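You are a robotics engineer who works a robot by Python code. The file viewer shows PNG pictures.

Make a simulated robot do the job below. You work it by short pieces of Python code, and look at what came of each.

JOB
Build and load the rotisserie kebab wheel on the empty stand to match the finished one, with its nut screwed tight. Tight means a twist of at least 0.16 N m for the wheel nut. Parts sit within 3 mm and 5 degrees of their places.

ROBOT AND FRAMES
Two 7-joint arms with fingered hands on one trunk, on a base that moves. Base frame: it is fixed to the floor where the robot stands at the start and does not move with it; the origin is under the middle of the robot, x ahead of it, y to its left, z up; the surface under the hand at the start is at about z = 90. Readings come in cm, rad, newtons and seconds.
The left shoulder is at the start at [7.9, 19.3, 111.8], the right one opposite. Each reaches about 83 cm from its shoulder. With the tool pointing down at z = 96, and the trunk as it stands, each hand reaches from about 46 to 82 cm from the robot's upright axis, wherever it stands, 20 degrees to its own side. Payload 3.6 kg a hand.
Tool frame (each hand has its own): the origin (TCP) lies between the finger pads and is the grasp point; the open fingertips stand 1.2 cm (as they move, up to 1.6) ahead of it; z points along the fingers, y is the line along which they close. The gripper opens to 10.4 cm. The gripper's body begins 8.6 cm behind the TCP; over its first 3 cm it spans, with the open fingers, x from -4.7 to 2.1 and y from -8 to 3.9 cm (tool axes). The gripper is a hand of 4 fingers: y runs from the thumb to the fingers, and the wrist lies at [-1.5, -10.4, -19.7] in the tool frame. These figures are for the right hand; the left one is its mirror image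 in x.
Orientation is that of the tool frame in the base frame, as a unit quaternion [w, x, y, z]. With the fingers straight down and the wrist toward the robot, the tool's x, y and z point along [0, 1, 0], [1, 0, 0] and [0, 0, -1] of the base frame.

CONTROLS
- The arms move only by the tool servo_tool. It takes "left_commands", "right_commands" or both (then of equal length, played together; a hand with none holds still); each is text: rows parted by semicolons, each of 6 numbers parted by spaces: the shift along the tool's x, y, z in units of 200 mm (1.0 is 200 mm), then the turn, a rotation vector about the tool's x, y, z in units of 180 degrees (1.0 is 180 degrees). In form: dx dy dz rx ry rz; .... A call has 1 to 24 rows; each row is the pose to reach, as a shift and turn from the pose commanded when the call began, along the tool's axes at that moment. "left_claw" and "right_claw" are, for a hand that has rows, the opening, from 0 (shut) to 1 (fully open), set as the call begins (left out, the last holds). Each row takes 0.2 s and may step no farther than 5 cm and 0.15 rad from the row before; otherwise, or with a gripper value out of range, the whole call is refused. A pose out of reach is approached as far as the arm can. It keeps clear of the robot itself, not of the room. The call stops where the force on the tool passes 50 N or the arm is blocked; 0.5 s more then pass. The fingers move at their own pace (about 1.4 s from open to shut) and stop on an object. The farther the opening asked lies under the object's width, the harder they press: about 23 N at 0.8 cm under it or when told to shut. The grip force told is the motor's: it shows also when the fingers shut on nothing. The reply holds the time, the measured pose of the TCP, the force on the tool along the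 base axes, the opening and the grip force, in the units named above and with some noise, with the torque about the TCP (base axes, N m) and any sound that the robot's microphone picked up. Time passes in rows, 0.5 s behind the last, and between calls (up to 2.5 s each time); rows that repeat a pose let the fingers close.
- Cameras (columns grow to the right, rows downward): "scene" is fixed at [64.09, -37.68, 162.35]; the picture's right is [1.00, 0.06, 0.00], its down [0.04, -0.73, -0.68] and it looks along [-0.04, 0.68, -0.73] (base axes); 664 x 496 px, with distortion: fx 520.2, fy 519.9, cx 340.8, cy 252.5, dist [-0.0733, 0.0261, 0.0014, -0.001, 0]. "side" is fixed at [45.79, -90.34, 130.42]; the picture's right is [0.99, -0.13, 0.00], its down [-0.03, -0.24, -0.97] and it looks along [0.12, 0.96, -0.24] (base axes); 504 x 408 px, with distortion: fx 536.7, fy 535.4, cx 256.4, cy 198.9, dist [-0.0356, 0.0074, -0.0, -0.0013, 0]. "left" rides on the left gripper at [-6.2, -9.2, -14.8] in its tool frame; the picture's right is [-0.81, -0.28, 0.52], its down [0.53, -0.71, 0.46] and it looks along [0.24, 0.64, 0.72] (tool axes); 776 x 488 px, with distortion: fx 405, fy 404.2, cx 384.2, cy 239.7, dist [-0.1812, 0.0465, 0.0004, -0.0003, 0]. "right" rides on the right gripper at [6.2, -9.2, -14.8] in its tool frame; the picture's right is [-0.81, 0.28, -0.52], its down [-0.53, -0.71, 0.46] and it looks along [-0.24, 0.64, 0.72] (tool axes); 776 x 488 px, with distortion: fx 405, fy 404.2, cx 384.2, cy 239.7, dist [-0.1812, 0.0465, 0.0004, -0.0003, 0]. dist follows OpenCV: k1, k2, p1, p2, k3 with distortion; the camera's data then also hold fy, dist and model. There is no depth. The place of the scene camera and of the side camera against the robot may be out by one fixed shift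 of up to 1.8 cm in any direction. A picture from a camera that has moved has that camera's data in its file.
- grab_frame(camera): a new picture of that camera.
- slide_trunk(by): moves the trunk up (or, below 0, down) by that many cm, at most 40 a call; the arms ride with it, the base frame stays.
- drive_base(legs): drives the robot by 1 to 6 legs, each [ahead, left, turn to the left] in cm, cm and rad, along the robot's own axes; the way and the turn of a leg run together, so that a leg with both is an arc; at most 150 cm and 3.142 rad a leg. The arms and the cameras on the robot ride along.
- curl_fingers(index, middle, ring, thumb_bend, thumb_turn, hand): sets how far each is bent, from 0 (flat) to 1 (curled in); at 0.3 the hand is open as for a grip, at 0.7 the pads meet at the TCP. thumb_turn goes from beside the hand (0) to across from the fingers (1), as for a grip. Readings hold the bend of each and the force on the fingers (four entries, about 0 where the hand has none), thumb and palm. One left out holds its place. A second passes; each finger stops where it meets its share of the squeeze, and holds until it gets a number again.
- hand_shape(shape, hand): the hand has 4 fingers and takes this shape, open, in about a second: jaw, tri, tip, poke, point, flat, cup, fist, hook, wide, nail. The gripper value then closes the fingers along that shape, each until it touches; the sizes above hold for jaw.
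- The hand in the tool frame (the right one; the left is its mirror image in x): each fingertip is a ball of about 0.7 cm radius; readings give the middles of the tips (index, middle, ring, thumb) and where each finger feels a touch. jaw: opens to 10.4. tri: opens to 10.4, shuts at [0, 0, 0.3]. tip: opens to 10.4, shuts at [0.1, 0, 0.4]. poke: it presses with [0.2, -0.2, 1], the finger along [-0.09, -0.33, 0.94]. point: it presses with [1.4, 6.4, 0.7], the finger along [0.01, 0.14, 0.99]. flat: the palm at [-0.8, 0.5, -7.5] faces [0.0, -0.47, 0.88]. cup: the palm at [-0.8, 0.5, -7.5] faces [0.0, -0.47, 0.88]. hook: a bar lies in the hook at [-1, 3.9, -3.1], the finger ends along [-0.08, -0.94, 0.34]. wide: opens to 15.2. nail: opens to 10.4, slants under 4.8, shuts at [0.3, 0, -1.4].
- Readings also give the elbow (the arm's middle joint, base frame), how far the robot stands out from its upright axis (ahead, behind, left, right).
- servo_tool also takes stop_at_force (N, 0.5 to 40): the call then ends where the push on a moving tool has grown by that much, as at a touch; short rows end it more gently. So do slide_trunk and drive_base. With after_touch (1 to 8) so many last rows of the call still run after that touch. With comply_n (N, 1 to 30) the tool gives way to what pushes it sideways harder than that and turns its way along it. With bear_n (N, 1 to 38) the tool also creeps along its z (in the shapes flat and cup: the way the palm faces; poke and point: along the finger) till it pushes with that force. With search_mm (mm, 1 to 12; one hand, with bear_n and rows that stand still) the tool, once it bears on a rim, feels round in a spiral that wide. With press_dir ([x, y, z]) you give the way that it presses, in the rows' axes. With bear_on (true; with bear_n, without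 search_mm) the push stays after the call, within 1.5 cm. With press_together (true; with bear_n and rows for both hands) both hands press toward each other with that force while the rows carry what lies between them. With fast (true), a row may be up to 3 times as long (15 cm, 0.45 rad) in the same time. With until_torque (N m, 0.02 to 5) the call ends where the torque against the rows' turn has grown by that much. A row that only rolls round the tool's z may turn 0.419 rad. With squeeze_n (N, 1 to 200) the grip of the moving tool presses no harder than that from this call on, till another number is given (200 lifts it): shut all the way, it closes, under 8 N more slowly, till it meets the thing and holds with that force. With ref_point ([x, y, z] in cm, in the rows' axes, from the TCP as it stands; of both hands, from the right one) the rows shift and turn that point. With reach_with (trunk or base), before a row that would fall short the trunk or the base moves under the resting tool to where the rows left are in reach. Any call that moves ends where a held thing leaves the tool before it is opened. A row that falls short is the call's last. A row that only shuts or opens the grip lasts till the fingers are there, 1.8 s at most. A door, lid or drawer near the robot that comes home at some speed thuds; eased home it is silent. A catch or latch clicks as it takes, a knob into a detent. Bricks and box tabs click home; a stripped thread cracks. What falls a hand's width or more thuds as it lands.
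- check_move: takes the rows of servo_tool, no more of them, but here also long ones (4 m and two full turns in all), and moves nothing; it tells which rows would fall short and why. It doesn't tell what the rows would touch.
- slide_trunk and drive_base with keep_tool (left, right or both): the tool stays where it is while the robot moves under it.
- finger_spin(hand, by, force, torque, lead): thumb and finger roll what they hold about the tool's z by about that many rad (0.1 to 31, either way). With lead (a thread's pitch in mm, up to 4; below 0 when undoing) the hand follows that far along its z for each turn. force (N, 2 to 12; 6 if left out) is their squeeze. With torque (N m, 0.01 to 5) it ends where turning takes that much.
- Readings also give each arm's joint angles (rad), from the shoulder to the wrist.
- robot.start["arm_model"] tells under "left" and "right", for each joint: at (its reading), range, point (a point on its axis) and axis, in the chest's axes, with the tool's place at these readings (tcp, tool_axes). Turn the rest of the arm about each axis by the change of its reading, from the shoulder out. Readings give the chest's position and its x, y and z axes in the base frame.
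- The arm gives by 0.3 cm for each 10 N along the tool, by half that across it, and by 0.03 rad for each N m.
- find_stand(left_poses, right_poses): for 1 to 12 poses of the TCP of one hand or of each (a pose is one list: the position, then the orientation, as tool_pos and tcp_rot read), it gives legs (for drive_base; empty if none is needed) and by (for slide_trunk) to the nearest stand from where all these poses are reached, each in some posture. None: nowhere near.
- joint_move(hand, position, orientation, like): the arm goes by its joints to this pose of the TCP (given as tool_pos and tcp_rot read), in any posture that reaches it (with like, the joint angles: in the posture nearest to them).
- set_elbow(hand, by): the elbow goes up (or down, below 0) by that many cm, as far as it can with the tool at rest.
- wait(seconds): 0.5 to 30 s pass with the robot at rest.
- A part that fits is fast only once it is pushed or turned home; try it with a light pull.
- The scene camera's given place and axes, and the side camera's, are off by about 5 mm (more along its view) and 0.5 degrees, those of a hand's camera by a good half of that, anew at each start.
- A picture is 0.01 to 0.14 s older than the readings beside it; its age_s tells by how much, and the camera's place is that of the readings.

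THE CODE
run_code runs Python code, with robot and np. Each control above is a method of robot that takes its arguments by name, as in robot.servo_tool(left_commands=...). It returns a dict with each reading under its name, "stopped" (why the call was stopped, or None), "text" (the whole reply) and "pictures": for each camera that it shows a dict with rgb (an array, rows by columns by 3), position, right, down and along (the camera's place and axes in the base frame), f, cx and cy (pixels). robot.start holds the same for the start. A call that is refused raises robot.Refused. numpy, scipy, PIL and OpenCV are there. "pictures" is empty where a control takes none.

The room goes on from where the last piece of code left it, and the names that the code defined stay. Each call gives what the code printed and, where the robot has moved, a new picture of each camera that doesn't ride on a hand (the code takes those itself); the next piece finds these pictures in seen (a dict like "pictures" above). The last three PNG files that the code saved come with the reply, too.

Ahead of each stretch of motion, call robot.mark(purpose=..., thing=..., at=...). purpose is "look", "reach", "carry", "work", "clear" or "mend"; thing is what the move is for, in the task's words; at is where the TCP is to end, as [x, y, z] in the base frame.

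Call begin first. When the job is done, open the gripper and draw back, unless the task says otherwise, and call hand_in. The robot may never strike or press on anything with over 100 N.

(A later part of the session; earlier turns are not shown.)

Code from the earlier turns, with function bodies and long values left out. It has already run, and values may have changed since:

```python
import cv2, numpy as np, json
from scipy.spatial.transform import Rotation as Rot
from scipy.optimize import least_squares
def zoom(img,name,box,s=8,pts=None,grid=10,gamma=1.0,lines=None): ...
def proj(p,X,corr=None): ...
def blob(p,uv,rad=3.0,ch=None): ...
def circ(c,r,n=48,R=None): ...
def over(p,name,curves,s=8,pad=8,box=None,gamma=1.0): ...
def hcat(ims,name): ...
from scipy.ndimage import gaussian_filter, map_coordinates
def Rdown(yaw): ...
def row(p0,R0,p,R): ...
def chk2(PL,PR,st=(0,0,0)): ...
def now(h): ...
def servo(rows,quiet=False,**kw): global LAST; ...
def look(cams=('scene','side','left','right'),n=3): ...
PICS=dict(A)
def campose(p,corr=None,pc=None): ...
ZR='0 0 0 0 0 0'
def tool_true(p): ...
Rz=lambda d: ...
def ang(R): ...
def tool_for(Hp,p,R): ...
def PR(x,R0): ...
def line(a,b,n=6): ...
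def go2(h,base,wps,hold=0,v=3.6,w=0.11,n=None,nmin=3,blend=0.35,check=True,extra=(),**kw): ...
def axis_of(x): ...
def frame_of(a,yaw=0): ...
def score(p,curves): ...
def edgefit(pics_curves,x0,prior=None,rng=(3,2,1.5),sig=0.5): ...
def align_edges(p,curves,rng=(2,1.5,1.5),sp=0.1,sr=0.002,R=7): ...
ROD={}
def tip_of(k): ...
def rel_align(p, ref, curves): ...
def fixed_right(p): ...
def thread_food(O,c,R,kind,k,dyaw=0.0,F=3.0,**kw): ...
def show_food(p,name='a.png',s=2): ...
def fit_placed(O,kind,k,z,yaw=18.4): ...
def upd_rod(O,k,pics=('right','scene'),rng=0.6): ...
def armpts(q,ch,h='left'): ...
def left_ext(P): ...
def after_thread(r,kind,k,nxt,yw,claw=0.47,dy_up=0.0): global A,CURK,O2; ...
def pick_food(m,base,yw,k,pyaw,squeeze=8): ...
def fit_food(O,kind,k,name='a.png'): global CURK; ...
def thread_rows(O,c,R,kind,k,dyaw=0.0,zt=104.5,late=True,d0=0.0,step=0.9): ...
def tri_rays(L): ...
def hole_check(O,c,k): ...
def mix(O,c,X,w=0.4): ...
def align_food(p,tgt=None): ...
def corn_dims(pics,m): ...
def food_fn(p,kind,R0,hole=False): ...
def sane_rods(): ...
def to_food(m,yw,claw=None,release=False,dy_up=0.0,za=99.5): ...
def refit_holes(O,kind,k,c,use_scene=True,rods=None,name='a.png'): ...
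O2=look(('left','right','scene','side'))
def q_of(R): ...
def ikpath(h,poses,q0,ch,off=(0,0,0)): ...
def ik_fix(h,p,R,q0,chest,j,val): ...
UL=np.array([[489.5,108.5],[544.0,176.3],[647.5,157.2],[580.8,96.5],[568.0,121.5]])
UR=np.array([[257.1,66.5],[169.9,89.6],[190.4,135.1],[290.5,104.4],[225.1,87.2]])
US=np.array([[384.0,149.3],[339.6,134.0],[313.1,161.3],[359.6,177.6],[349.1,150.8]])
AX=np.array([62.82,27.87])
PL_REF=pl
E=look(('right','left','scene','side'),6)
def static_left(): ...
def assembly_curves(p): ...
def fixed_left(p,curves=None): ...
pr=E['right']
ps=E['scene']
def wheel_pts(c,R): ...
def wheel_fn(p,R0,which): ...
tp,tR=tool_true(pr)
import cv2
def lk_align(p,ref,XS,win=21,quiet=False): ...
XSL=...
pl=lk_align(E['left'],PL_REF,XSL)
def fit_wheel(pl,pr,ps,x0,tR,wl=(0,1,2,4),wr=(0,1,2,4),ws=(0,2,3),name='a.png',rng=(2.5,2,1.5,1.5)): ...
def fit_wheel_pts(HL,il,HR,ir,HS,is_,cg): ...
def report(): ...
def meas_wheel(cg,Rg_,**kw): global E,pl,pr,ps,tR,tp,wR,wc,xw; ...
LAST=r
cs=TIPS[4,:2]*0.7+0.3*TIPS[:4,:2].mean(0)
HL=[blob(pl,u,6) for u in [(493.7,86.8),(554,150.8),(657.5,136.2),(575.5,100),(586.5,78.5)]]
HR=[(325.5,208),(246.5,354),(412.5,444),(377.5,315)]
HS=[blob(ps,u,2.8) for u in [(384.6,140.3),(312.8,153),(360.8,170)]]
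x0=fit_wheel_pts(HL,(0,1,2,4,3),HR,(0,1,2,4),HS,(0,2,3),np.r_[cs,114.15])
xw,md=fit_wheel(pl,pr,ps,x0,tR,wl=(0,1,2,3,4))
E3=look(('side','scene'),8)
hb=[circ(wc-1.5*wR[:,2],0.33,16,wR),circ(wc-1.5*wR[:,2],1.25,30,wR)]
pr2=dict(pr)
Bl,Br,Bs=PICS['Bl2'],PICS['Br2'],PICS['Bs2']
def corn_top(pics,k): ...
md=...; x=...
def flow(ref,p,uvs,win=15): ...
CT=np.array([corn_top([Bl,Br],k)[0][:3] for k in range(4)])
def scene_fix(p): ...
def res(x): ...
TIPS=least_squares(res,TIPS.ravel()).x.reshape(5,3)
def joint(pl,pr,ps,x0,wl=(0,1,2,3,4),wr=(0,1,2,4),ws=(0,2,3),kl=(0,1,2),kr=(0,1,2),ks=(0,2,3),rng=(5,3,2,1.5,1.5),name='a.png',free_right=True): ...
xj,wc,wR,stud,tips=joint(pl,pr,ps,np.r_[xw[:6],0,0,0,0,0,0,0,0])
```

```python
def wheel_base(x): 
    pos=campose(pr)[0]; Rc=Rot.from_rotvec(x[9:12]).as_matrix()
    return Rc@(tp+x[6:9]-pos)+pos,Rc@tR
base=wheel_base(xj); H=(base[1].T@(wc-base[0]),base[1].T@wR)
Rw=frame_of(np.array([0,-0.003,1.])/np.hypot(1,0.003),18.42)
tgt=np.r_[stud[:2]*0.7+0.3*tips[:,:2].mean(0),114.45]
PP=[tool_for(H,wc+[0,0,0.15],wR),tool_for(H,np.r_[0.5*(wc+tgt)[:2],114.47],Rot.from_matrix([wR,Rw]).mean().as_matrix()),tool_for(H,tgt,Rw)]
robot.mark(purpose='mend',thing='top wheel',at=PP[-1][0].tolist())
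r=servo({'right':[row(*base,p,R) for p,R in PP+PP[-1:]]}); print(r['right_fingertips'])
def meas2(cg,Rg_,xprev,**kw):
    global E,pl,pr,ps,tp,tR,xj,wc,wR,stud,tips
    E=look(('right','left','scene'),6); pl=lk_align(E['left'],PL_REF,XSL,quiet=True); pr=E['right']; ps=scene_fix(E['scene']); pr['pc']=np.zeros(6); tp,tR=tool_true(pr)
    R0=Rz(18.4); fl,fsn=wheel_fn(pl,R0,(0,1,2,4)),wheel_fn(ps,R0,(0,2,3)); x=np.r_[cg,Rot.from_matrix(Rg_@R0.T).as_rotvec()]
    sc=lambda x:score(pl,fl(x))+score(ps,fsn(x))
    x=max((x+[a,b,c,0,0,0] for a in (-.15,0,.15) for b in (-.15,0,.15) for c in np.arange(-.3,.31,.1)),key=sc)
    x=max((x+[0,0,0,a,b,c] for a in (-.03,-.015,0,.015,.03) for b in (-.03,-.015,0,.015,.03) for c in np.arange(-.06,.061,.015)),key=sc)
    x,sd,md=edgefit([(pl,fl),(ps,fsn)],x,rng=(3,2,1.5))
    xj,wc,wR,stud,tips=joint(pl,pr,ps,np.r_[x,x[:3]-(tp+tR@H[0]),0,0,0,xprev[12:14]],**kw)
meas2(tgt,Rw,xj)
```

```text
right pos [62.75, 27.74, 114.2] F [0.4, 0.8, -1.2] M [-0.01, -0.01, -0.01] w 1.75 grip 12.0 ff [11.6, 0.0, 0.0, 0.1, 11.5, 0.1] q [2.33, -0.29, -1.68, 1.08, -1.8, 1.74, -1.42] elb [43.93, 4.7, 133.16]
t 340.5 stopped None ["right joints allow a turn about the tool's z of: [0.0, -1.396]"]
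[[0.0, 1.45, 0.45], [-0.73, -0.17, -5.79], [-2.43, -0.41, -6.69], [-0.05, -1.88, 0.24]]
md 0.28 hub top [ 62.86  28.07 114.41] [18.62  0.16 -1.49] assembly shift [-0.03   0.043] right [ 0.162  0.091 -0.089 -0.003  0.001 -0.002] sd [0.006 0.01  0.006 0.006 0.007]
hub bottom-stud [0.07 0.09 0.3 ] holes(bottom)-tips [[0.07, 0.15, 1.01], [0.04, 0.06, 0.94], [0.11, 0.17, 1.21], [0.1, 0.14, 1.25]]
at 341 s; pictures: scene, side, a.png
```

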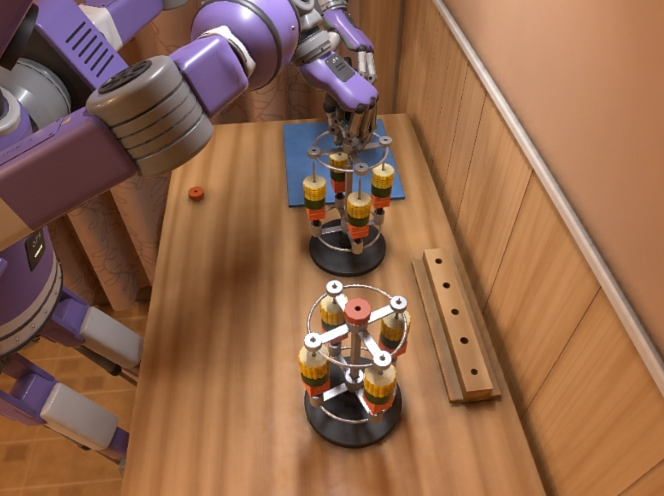

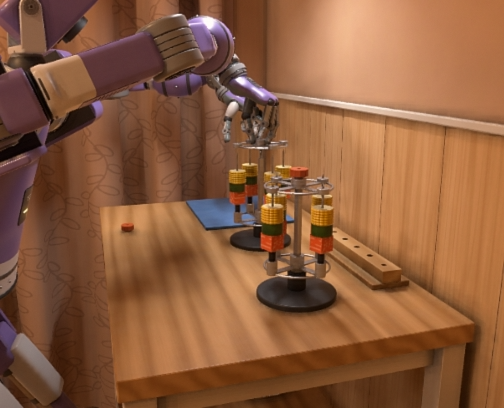

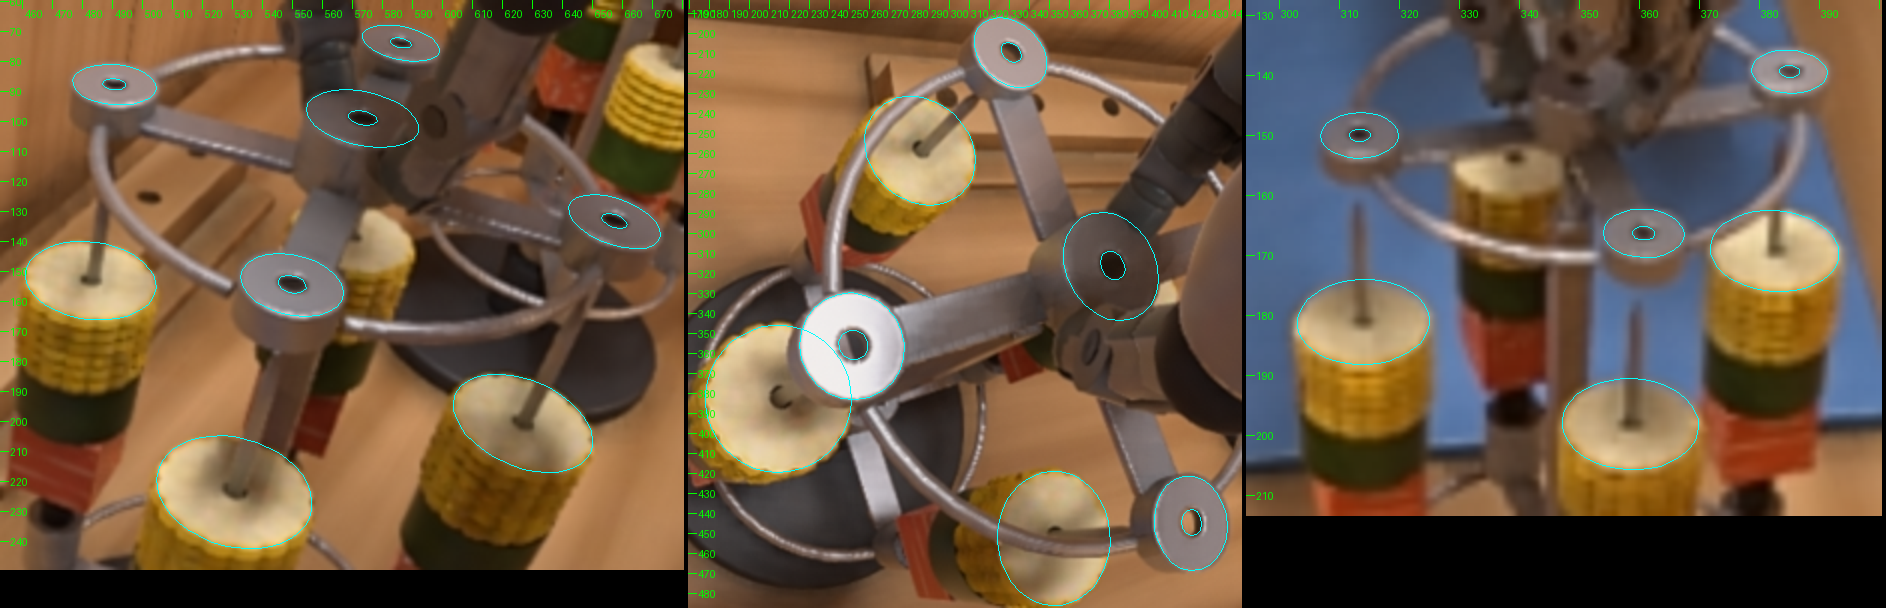

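```python
base=wheel_base(xj); H=(base[1].T@(wc-base[0]),base[1].T@wR)
tgt=np.r_[stud[:2]*0.85+0.15*tips[:,:2].mean(0),114.33]
p1,R1=tool_for(H,tgt,Rw)
robot.mark(purpose='carry',thing='top wheel',at=[p1[0],p1[1],111.5])
r=servo({'right':[row(*base,p1,R1)]*2}); print(r['right_fingertips'])
meas2(tgt,Rw,xj)
```

```text
right pos [62.74, 27.66, 114.3] F [-0.2, -0.1, -0.9] M [0.01, -0.01, -0.02] w 1.75 grip 11.8 ff [11.5, 0.1, 0.1, 0.0, 11.3, 0.0] q [2.33, -0.26, -1.67, 1.11, -1.8, 1.73, -1.39] elb [44.05, 3.84, 133.23]
t 341.2 stopped None ["right joints allow a turn about the tool's z of: [0.175, -1.396]"]
[[0.0, 1.45, 0.45], [-0.73, -0.17, -5.79], [-2.43, -0.41, -6.69], [-0.05, -1.88, 0.24]]
md 0.27 hub top [ 62.76  27.92 114.35] [18.12  0.28 -0.11] assembly shift [-0.027  0.034] right [ 0.179  0.17   0.025 -0.004 -0.001 -0.001] sd [0.006 0.01  0.006 0.006 0.007]
hub bottom-stud [-0.04 -0.01  0.24] holes(bottom)-tips [[-0.02, 0.0, 0.98], [-0.02, -0.02, 1.02], [-0.01, 0.11, 1.12], [-0.06, 0.02, 1.06]]
at 341 s; pictures: scene, side, a.png
```

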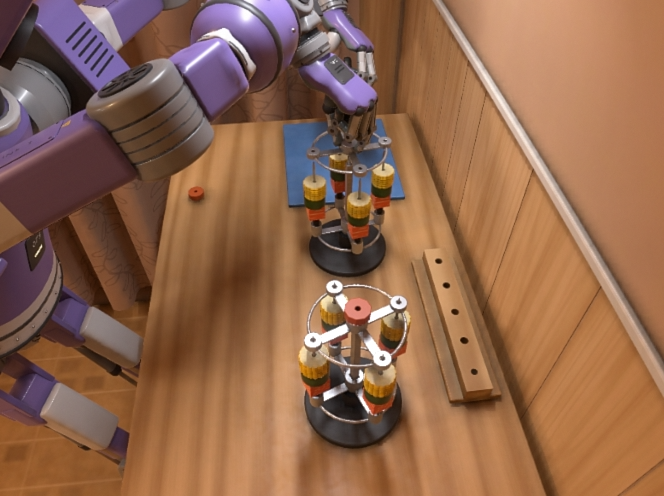

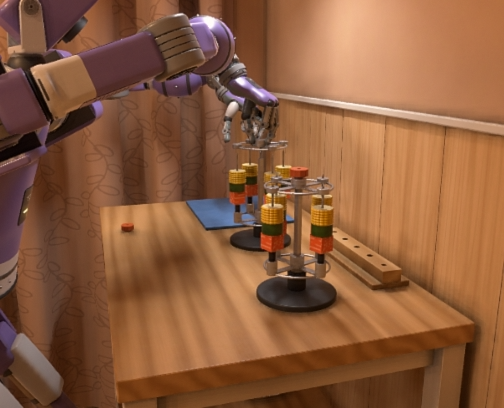

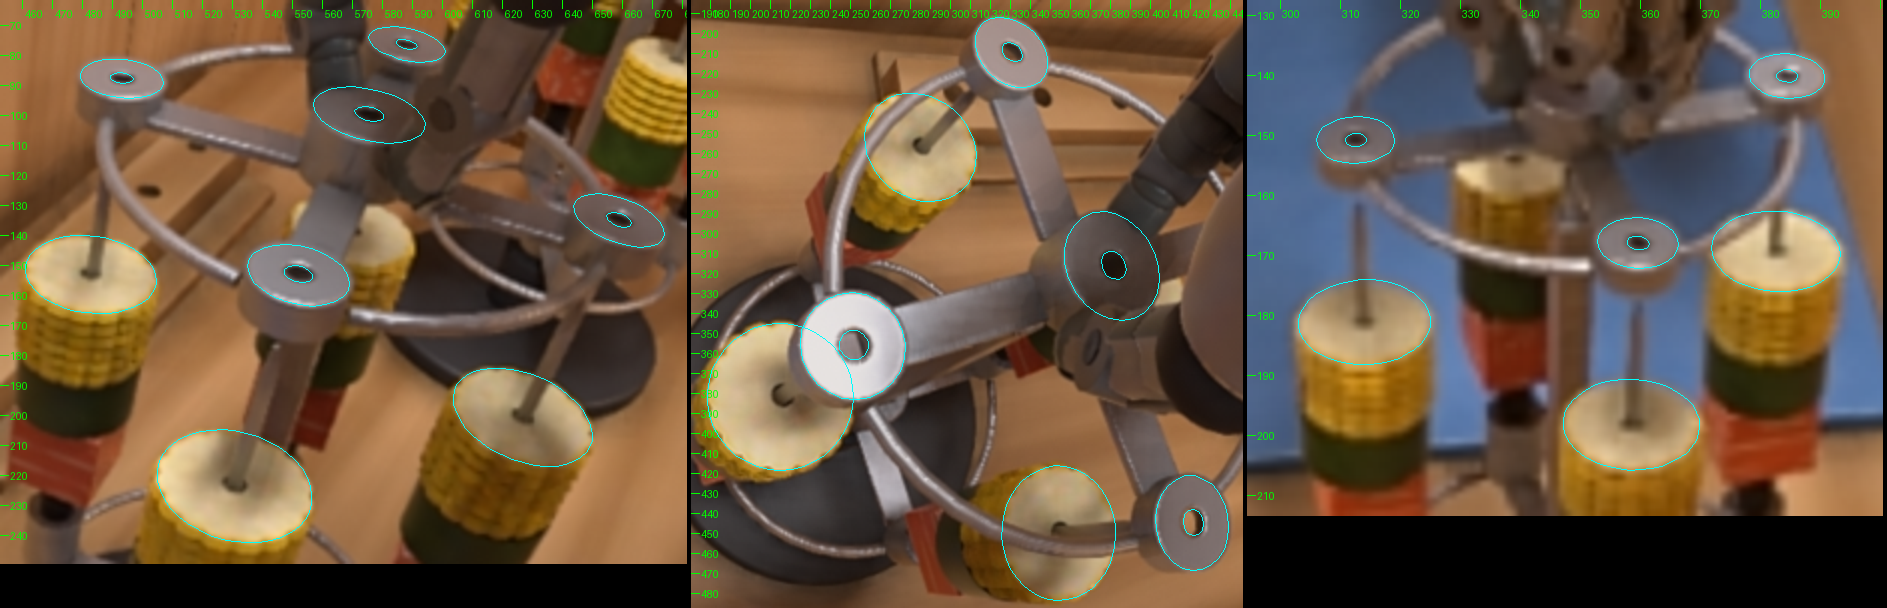

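```python
base=wheel_base(xj); H=(base[1].T@(wc-base[0]),base[1].T@wR); z0=wc[2]
Rw2=Rz(0.25)@wR
PP=[tool_for(H,np.r_[wc[:2]+[0.03,0.0],z0-d],Rw2) for d in (0.1,0.22,0.36,0.55,0.78,1.0,1.22,1.5,1.8,2.1,2.35,2.55,2.7,2.85,3.0)]
r=servo({'right':[row(*base,p,R) for p,R in PP]},stop_at_force=3.0); print(r['right_fingertips'])
dz=tp[2]-now('right')[0][2]; print('went down',dz)
meas2(wc-[0,0,dz],Rw2,xj)
zoom(E['left'],'b.png',(440,60,720,250),4)
```

```text
right pos [62.72, 27.62, 111.6] F [-0.1, -0.1, 0.1] M [-0.03, 0.0, 0.02] w 2.02 grip 12.4 ff [12.0, 0.0, 0.1, 0.0, 12.0, 0.0] q [2.28, -0.26, -1.7, 1.15, -1.82, 1.7, -1.35] elb [44.63, 3.77, 131.93]
t 344.9 stopped stopped in row 15 (right hand): the force on the tool changed by as much as was asked; the commanded pose now lies on the row's line, as far along as the tool got ["right joints allow a turn about the tool's z of: [0.175, -1.396]", "stopped in row 15 (right hand): the force on the tool changed by as much as was asked; the commanded pose now lies on the row's line, as far along as the tool got"]
[[0.1, 1.57, 0.43], [-0.73, -0.17, -5.79], [-2.43, -0.41, -6.69], [0.04, -1.8, 0.21]]
went down 2.6162532741744258
md 0.34 hub top [ 62.87  27.86 111.72] [20.    0.08  0.69] assembly shift [0.047 0.003] right [ 0.105  0.037 -0.014 -0.003 -0.    -0.005] sd [0.006 0.01  0.007 0.007 0.008]
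hub bottom-stud [-0.02 -0.01 -2.39] holes(bottom)-tips [[-0.06, 0.18, -1.6], [-0.18, -0.08, -1.55], [0.07, -0.06, -1.56], [0.15, 0.08, -1.65]]
at 345 s; pictures: scene, side, a.png, b.png
```

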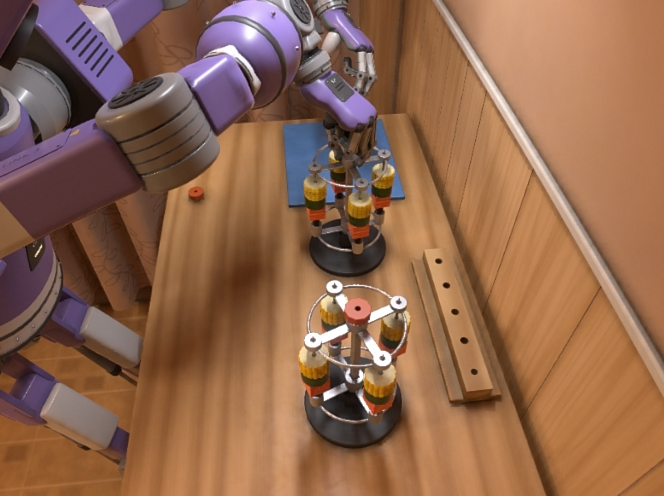

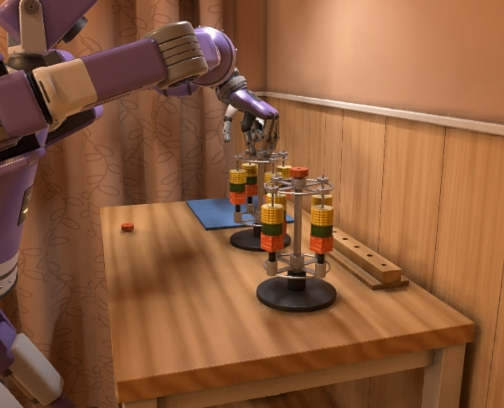

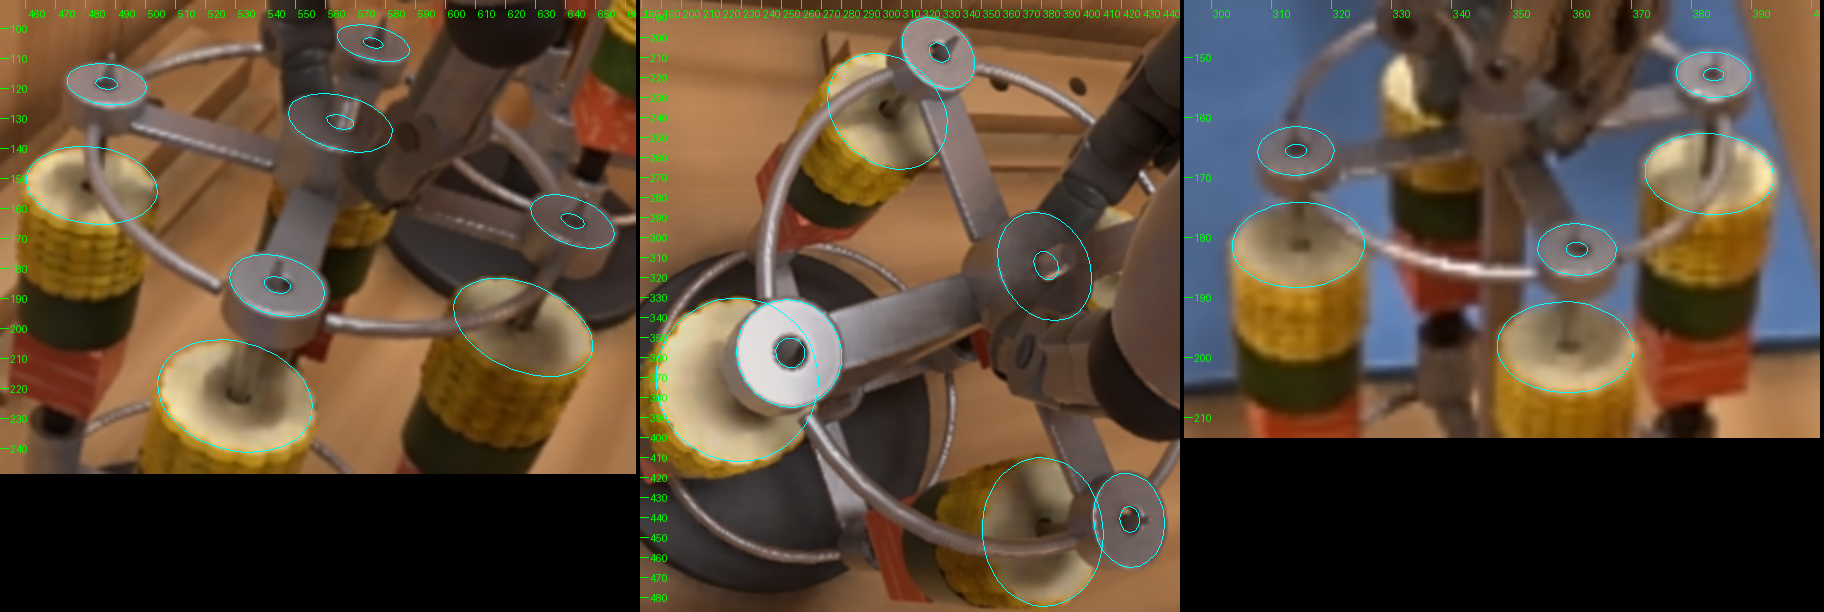

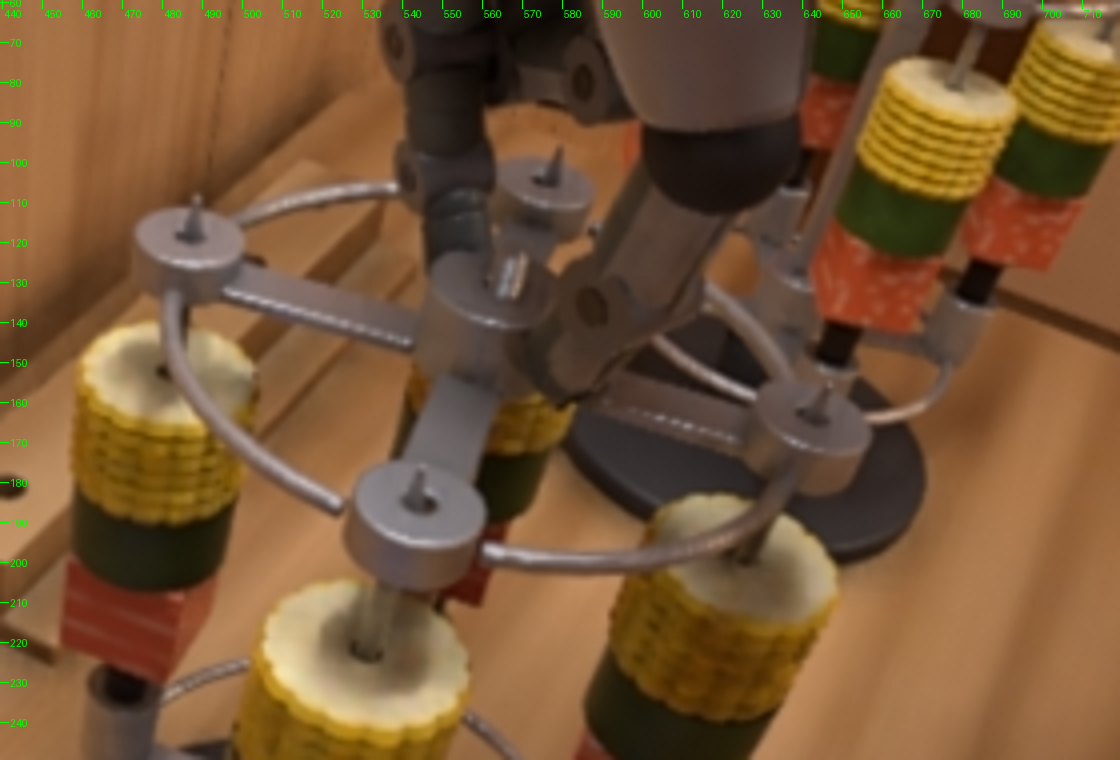

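```python
Dr=PICS['Dr2']
def nut_curves(cam,c,R,rv=1.62,h=1.2,hole=0.33,top=True):
    V=[c+R@[rv*np.cos(a),rv*np.sin(a),0] for a in np.radians(np.arange(10)*36+18)]; z=R[:,2]; cv=[]; fv=[]
    for i in range(10):
        n=R@[np.cos(np.radians(36*i)),np.sin(np.radians(36*i)),0]; fv.append((cam-(c+n*rv*0.951-z*h/2))@n>0.5)
    for i in range(10):
        p0,p1=V[i-1],V[i]
        if top or not fv[i]: cv.append((line(p0,p1,4),0))
        if fv[i]: cv.append((line(p0-z*h,p1-z*h,4),0))
        if fv[i]!=fv[(i+1)%10]: cv.append((line(p1,p1-z*h,4),0))
    cv.append((circ(c,hole,20,R),0)); return cv
cam=campose(Dr)[0]; best=None
for y0 in np.arange(0,36,4.):
    fn=lambda x:nut_curves(cam,np.r_[x[:2],91.89],Rz(np.degrees(x[2])),x[3],x[4],x[5])
    sc=score(Dr,fn(np.r_[31.0,40.56,np.radians(y0),1.62,1.2,0.33]))
    if best is None or sc>best[0]: best=(sc,y0)
x,sd,md=edgefit([(Dr,fn)],np.r_[31.0,40.56,np.radians(best[1]),1.62,1.2,0.33],rng=(2.5,2,1.5)); print(x.round(3),np.degrees(x[2]),md); NUT=x
im1=over(Dr,None,[q for q,_ in fn(x)],9)
# thread period along the stud
from scipy.ndimage import map_coordinates
for nm,p in [('Dr2',Dr),('O2',O2['left']),('Br2',Br)]:
    zs=np.arange(110.35,112.4,0.01); P=np.c_[np.full(len(zs),62.83),np.full(len(zs),27.89),zs]; uv=proj(p,P); t=(uv[-1]-uv[0]); L=np.linalg.norm(t); t/=L; n=np.array([t[1],-t[0]])
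    g=p['rgb'].astype(float).mean(2); pw=0
    for o in np.arange(-5,5.1,0.5):
        v=map_coordinates(g,[(uv+n*o)[:,1],(uv+n*o)[:,0]],order=3); v-=gaussian_filter(v,20); pw=pw+abs(np.fft.rfft(v*np.hanning(len(v)),4096))**2
    fq=np.fft.rfftfreq(4096,0.01); m=(fq>3)&(fq<12); ii=[i for i in np.nonzero(m)[0] if pw[i]>pw[i-1] and pw[i]>pw[i+1]]; ii=sorted(ii,key=lambda i:-pw[i])[:3]
    print(nm,'px/cm',round(L/2.05,1),[(round(10/fq[i],2),int(pw[i]/1000)) for i in ii])
hcat([im1,zoom(O2['left'],None,(430,160,500,235),10)],'a.png')
```

```text
Traceback (most recent call last):
  File "code140", line 17, in <module>
    x,sd,md=edgefit([(Dr,fn)],np.r_[31.0,40.56,np.radians(best[1]),1.62,1.2,0.33],rng=(2.5,2,1.5)); print(x.round(3),np.degrees(x[2]),md); NUT=x
            ~~~~~~~^^^^^^^^^^^^^^^^^^^^^^^^^^^^^^^^^^^^^^^^^^^^^^^^^^^^^^^^^^^^^^^^^^^^^^^^^^^^^^^
  File "code58", line 26, in edgefit
    s=least_squares(res,x,x_scale='jac'); x=s.x
  File "code58", line 24, in res
    d=dat(x); d=np.sign(d)*np.sqrt(np.log1p(d*d))
  File "code58", line 22, in dat
    return np.concatenate([((proj(p,np.vstack([c[0] for c in fn(x)]))-q)*n).sum(1)*w/sig for (p,fn),(q,n,w) in zip(pics_curves,T)])
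                             ~~~~~~~~~~~~~~~~~~~~~~~~~~~~~~~~~~~~~~~~^~
ValueError: operands could not be broadcast together with shapes (89,2) (85,2)
at 345 s; pictures: none, as the robot has not moved
```

```python
def nut_vis(cam,c,R,rv=1.62,h=1.2):
    return [(cam-(c+n*rv*0.951-R[:,2]*h/2))@n>0.5 for n in [R@[np.cos(np.radians(36*i)),np.sin(np.radians(36*i)),0] for i in range(10)]]
def nut_curves(fv,c,R,rv=1.62,h=1.2,hole=0.33,top=True):
    V=[c+R@[rv*np.cos(a),rv*np.sin(a),0] for a in np.radians(np.arange(10)*36+18)]; z=R[:,2]; cv=[]
    for i in range(10):
        p0,p1=V[i-1],V[i]
        if top or not fv[i]: cv.append((line(p0,p1,4),0))
        if fv[i]: cv.append((line(p0-z*h,p1-z*h,4),0))
        if fv[i]!=fv[(i+1)%10]: cv.append((line(p1,p1-z*h,4),0))
    if hole: cv.append((circ(c,hole,20,R),0))
    return cv
c0=np.array([31.0,40.56,91.89])
y0=max(np.arange(0,36,3.),key=lambda y:np.mean([score(Dr,[cv]) for cv in nut_curves(nut_vis(cam,c0,Rz(y)),c0,Rz(y))]))
fv=nut_vis(cam,c0,Rz(y0)); fn=lambda x:nut_curves(fv,np.r_[x[:2],91.89],Rz(np.degrees(x[2])),x[3],x[4],x[5])
x,sd,md=edgefit([(Dr,fn)],np.r_[31.0,40.56,np.radians(y0),1.62,1.2,0.33],rng=(2.5,2,1.5)); print(x.round(3),np.degrees(x[2]),md); NUT=x
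im1=over(Dr,None,[q for q,_ in fn(x)],9)
for nm,p in [('Dr2',Dr),('O2',O2['left']),('Br2',Br)]:
    zs=np.arange(110.35,112.4,0.01); P=np.c_[np.full(len(zs),62.83),np.full(len(zs),27.89),zs]; uv=proj(p,P); t=(uv[-1]-uv[0]); L=np.linalg.norm(t); t/=L; n=np.array([t[1],-t[0]])
    g=p['rgb'].astype(float).mean(2); pw=0
    for o in np.arange(-5,5.1,0.5):
        v=map_coordinates(g,[(uv+n*o)[:,1],(uv+n*o)[:,0]],order=3); v-=gaussian_filter(v,20); pw=pw+abs(np.fft.rfft(v*np.hanning(len(v)),4096))**2
    fq=np.fft.rfftfreq(4096,0.01); m=(fq>3)&(fq<12); ii=[i for i in np.nonzero(m)[0] if pw[i]>pw[i-1] and pw[i]>pw[i+1]]; ii=sorted(ii,key=lambda i:-pw[i])[:3]
    print(nm,'px/cm',round(L/2.05,1),[(round(10/fq[i],2),int(pw[i]/1000)) for i in ii])
hcat([im1,zoom(O2['left'],None,(430,160,500,235),10)],'a.png')
```

```text
[30.999 40.552  0.222  1.609  1.218  0.323] 12.732191705650624 0.09
Dr2 px/cm 18.3 [(np.float64(1.01), 590), (np.float64(1.75), 387), (np.float64(1.14), 37)]
O2 px/cm 19.3 [(np.float64(2.61), 304), (np.float64(1.85), 45), (np.float64(1.33), 10)]
Br2 px/cm 10.6 [(np.float64(1.98), 3), (np.float64(1.43), 0), (np.float64(1.16), 0)]
at 345 s; pictures: a.png
```

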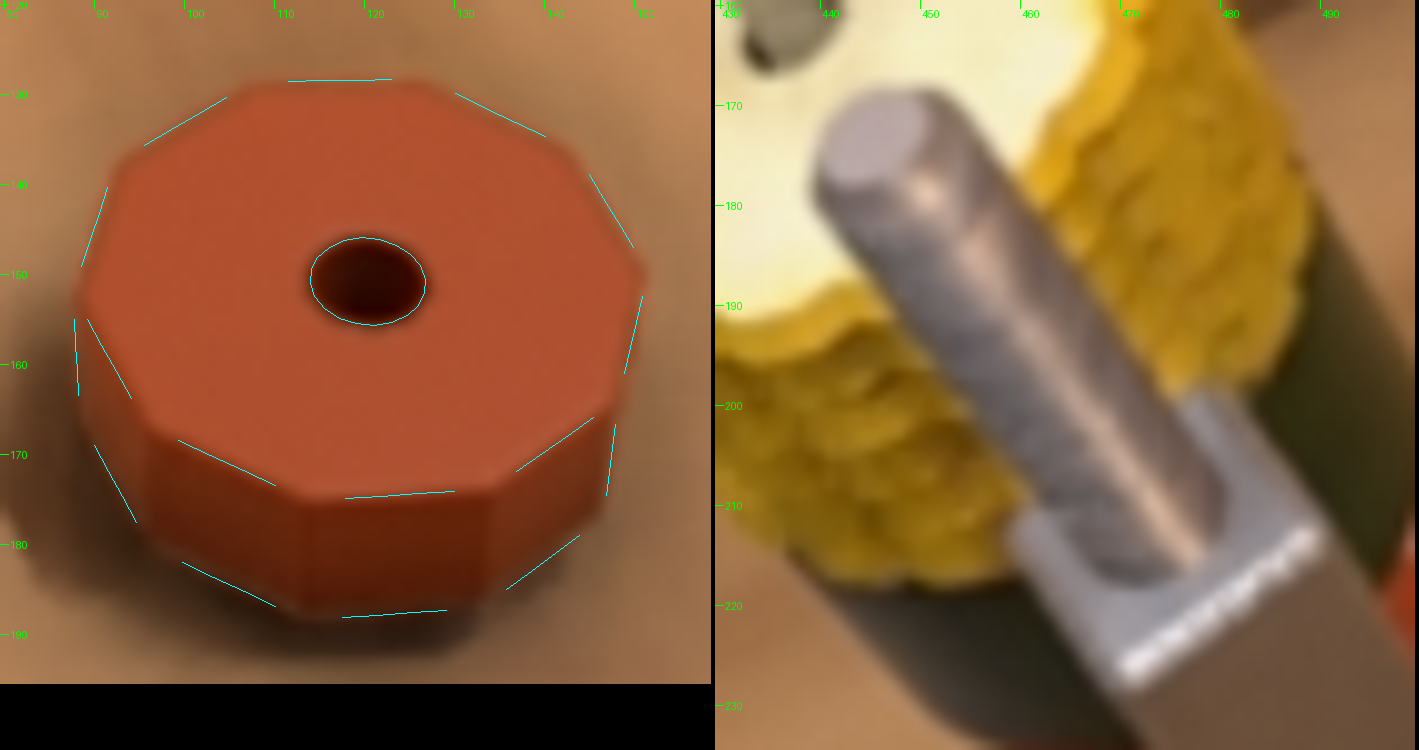

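```python
N0=np.array([31.0,40.55,91.89]); NY=84.7
tp,tR=now('right')
wps=[([tp[0],tp[1],116],tR),([52,25.5,116],Rdown(10)),([45.5,26,110],Rdown(42)),([39.5,32.5,98.5],Rdown(72)),([*N0[:2],95.3],Rdown(NY))]
print(chk2(None,wps+[([*N0[:2],91.6],Rdown(NY))]))
robot.mark(purpose='clear',thing='top wheel',at=[tp[0],tp[1],116])
r=servo({'right':[ZR]},right_claw=0.44)
robot.mark(purpose='reach',thing='wheel nut',at=[N0[0],N0[1],91.6])
r=go2('right',(tp,tR),wps,v=3.2,w=0.11,hold=1,blend=0.3)
D=look(('right','left','scene','side'),4); print(LAST['right_fingertips'])
hcat([zoom(D['right'],None,(200,150,560,488),2,pts=[proj(D['right'],N0)[0]],grid=0),zoom(D['left'],None,(430,60,720,370),3,grid=0)],'a.png')
```

```text
every row is in reach
right pos [62.73, 27.62, 111.58] F [0.9, 0.7, -0.7] M [0.01, 0.01, -0.03] w 4.59 grip 0.1 ff [0.1, 0.0, 0.0, 0.0, 0.0, 0.0] q [2.28, -0.26, -1.7, 1.15, -1.82, 1.7, -1.35] elb [44.79, 3.59, 131.79]
t 346.6 stopped None ["right joints allow a turn about the tool's z of: [0.175, -1.396]"]
right pos [30.94, 40.67, 95.4] F [-0.2, 0.2, -0.4] M [-0.01, -0.04, 0.03] w 4.59 grip 0.1 ff [0.0, 0.1, 0.0, 0.1, 0.0, 0.0] q [1.57, -0.27, -1.62, 1.85, -2.3, 1.21, -2.47] elb [43.68, 4.24, 111.55]
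t 352.2 stopped None ["right joints allow a turn about the tool's z of: [0.175, -0.349]"]
[[-0.03, 2.97, 0.39], [-0.92, -0.33, -4.76], [-2.58, -0.67, -5.53], [0.01, -3.09, 0.32]]
at 352 s; pictures: scene, side, a.png
```

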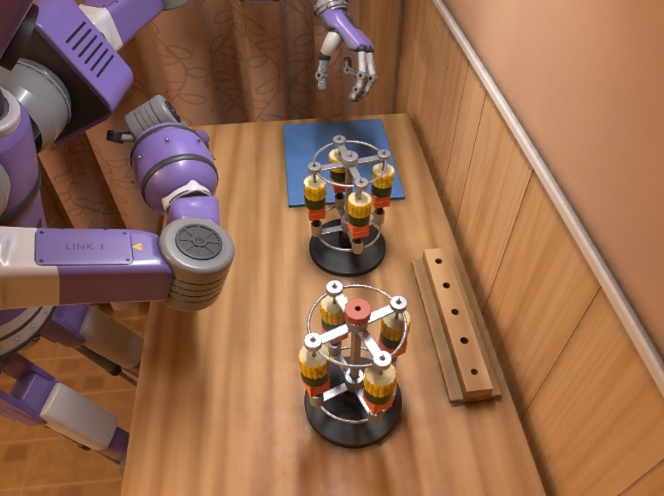

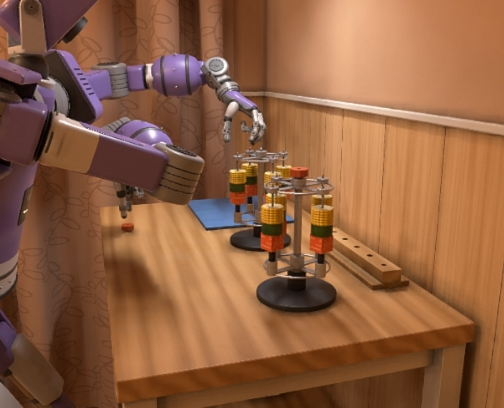

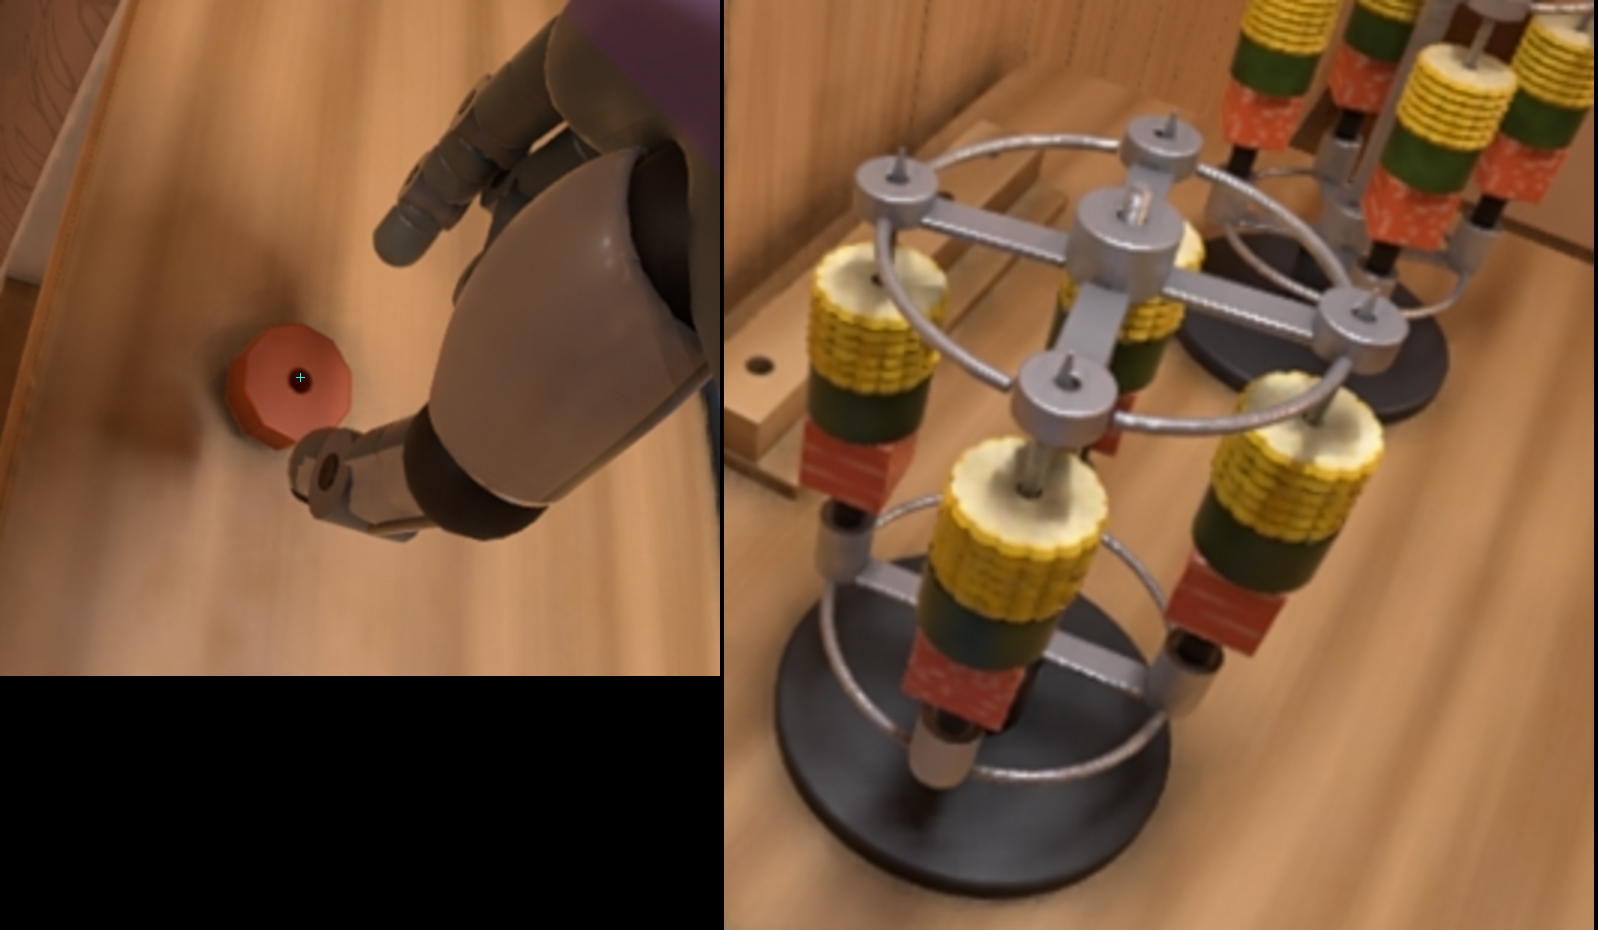

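```python
pr=D['right']; pr['pc']=np.zeros(6); cam=campose(pr)[0]; Rn=Rz(12.7)
cv=nut_curves(nut_vis(cam,N0,Rn),N0,Rn,1.61,1.22,0.323)
print(align_edges(pr,cv,R=5)); base=tool_true(pr); print(base[0],ang(base[1]@Rdown(0).T))
PICS['Wl'],PICS['Ws'],PICS['Wside']=lk_align(D['left'],PL_REF,XSL,quiet=True),scene_fix(D['scene']),D['side']
Rg=Rdown(NY); pg=np.r_[N0[:2],91.66]+Rg@[0.01,0.08,0]
r=go2('right',base,[(pg+[0,0,1.8],Rg),(pg,Rg)],v=1.3,hold=1,blend=0.25)
G0=look(('right',),2)
robot.mark(purpose='carry',thing='wheel nut',at=[AX[0],AX[1],114.1])
r=servo({'right':[ZR,ZR]},right_claw=0.0,squeeze_n=7); print(LAST['right_fingertips'],LAST['right_touch'])
G1=look(('right',),3)
hcat([zoom(G0['right'],None,(300,230,480,410),4,grid=0),zoom(G1['right'],None,(300,230,480,410),4,grid=0)],'a.png')
```

```text
(array([0. , 1.5]), array([ 0.006, -0.076, -0.043,  0.001,  0.   ,  0.   ]), 0.2)
[30.952 40.577 95.451] [84.39  0.18  0.08]
right pos [31.07, 40.64, 91.56] F [-0.6, -0.2, 0.2] M [0.02, -0.01, 0.03] w 4.59 grip 0.0 ff [0.0, 0.1, 0.0, 0.0, 0.0, 0.1] q [1.45, -0.24, -1.66, 1.81, -2.4, 1.18, -2.54] elb [42.17, 3.46, 108.09]
t 353.7 stopped None ["right joints allow a turn about the tool's z of: [0.698, -0.349]"]
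right pos [31.07, 40.65, 91.58] F [0.8, 0.7, -0.3] M [0.01, 0.02, 0.01] w 2.4 grip 6.8 ff [7.2, 0.0, 0.0, 0.0, 7.2, 0.0] q [1.45, -0.24, -1.66, 1.81, -2.4, 1.18, -2.54] elb [42.17, 3.46, 108.09]
t 355.4 stopped None ["right joints allow a turn about the tool's z of: [0.698, -0.349]"]
[[0.01, 1.87, 0.45], [-0.82, -0.35, -5.25], [-2.53, -0.68, -6.03], [-0.03, -2.14, 0.29]] [[0.02, 1.5, 0.41], None, None, [-0.06, -1.69, 0.3]]
at 355 s; pictures: scene, side, a.png
```

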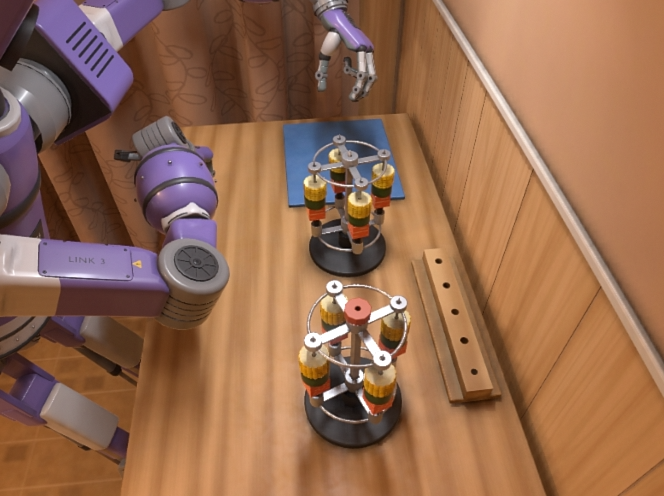

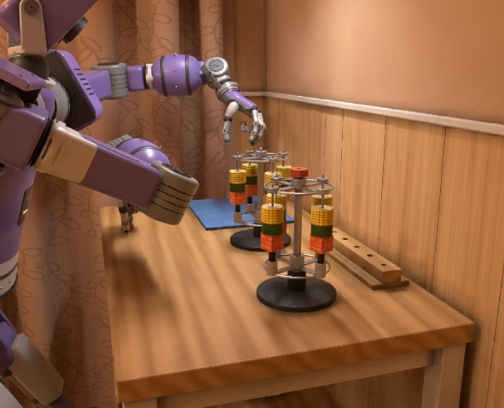

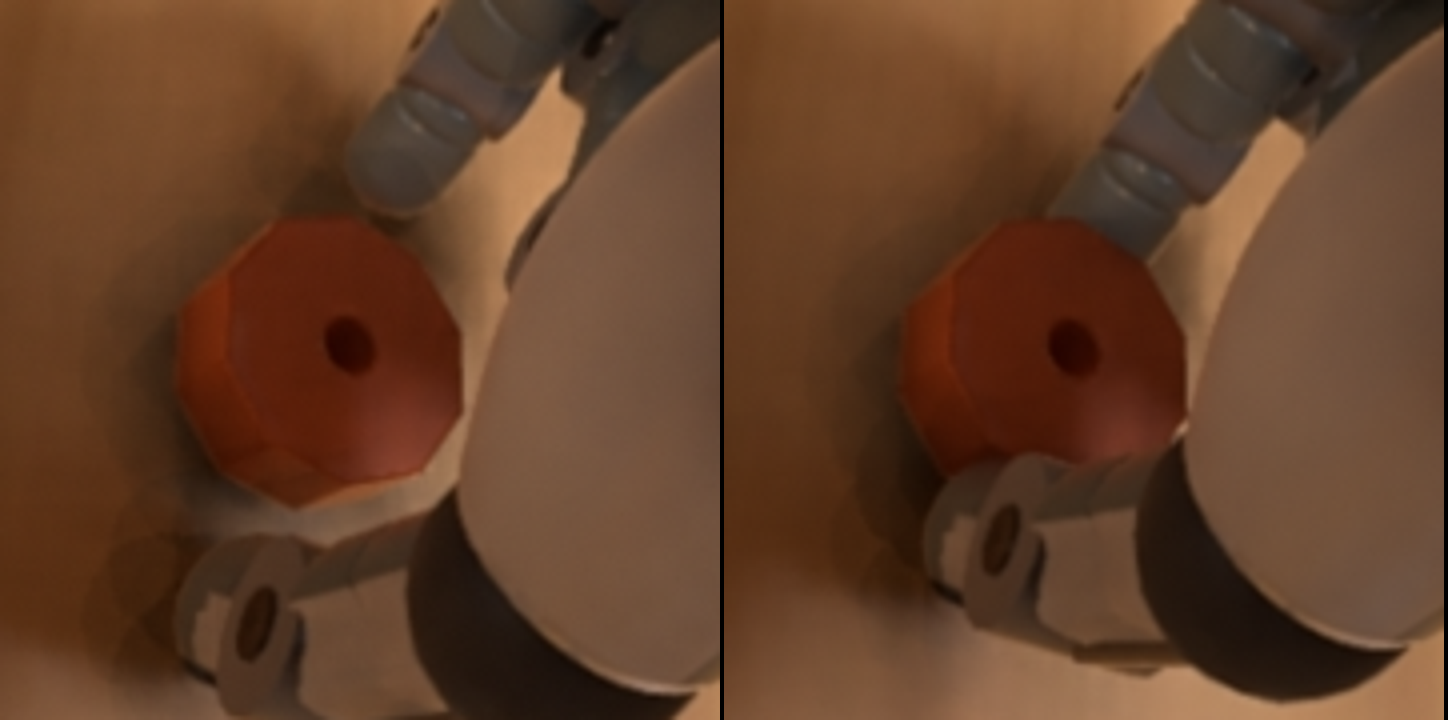

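```python
def seated_wheel(pl,ps,x0,wl=(0,1,2,3,4),ws=(0,1,2,3,4),name=None):
    R0=Rz(18.4)
    def mk(p,which):
        def fn(x):
            c,R=PR(x,R0); P=wheel_pts(c,R); return [(circ(P[i],1.0 if i<4 else 1.25,24,R),0) for i in which]
        return fn
    fs=[(pl,mk(pl,wl)),(ps,mk(ps,ws))]
    x,sd,md=edgefit(fs,x0,rng=(3,2,1.5,1.5)); c,R=PR(x,R0); print('seated wheel',c.round(2),ang(R),md)
    if name: hcat([over(pl,None,[q for q,_ in fs[0][1](x)]+[circ(c+0.9*R[:,2],0.25,16)],4),over(ps,None,[q for q,_ in fs[1][1](x)]+[circ(c+0.9*R[:,2],0.25,16)],8)],name)
    return x,c,R
XW,hc,hR=seated_wheel(PICS['Wl'],PICS['Ws'],xj[:6],name='b.png')
SY=30; Rp=Rdown(SY); pp=np.r_[hc[:2],114.75]-Rp@[-0.01,-0.1,0]
wps=[(pg+[0,0,3.2],Rg),([39.5,32.5,98.5],Rdown(72)),([46,27,113],Rdown(50)),([53,26.5,116.5],Rdown(40)),(pp+[0,0,1.6],Rp),(pp,Rp)]
r=go2('right',(pg,Rg),wps,v=3.2,w=0.1,hold=1,blend=0.3); print(LAST['right_fingertips'],LAST['right_touch'])
E=look(('right','left','scene','side'),6)
hcat([zoom(E['right'],None,(220,190,480,488),3,grid=0),zoom(E['left'],None,(500,50,660,200),5),zoom(E['scene'],None,(320,110,380,185),8)],'a.png')
```

```text
seated wheel [ 62.86  27.89 111.74] [20.06 -0.46 -0.14] 0.35
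right pos [63.08, 27.93, 114.82] F [-0.7, -0.3, 0.3] M [0.01, -0.02, -0.03] w 2.49 grip 6.9 ff [7.3, 0.1, 0.1, 0.0, 7.3, 0.1] q [1.96, 0.01, -1.2, 1.44, -2.11, 1.5, -2.33] elb [47.71, -4.59, 124.09]
t 359.7 stopped None ["right joints allow a turn about the tool's z of: [1.222, -0.524]"]
[[0.01, 1.87, 0.45], [-0.74, -0.27, -5.72], [-2.49, -0.44, -6.51], [-0.03, -2.14, 0.29]] [[-0.06, 1.54, 0.42], None, None, [0.06, -1.71, 0.34]]
at 360 s; pictures: scene, side, b.png
```

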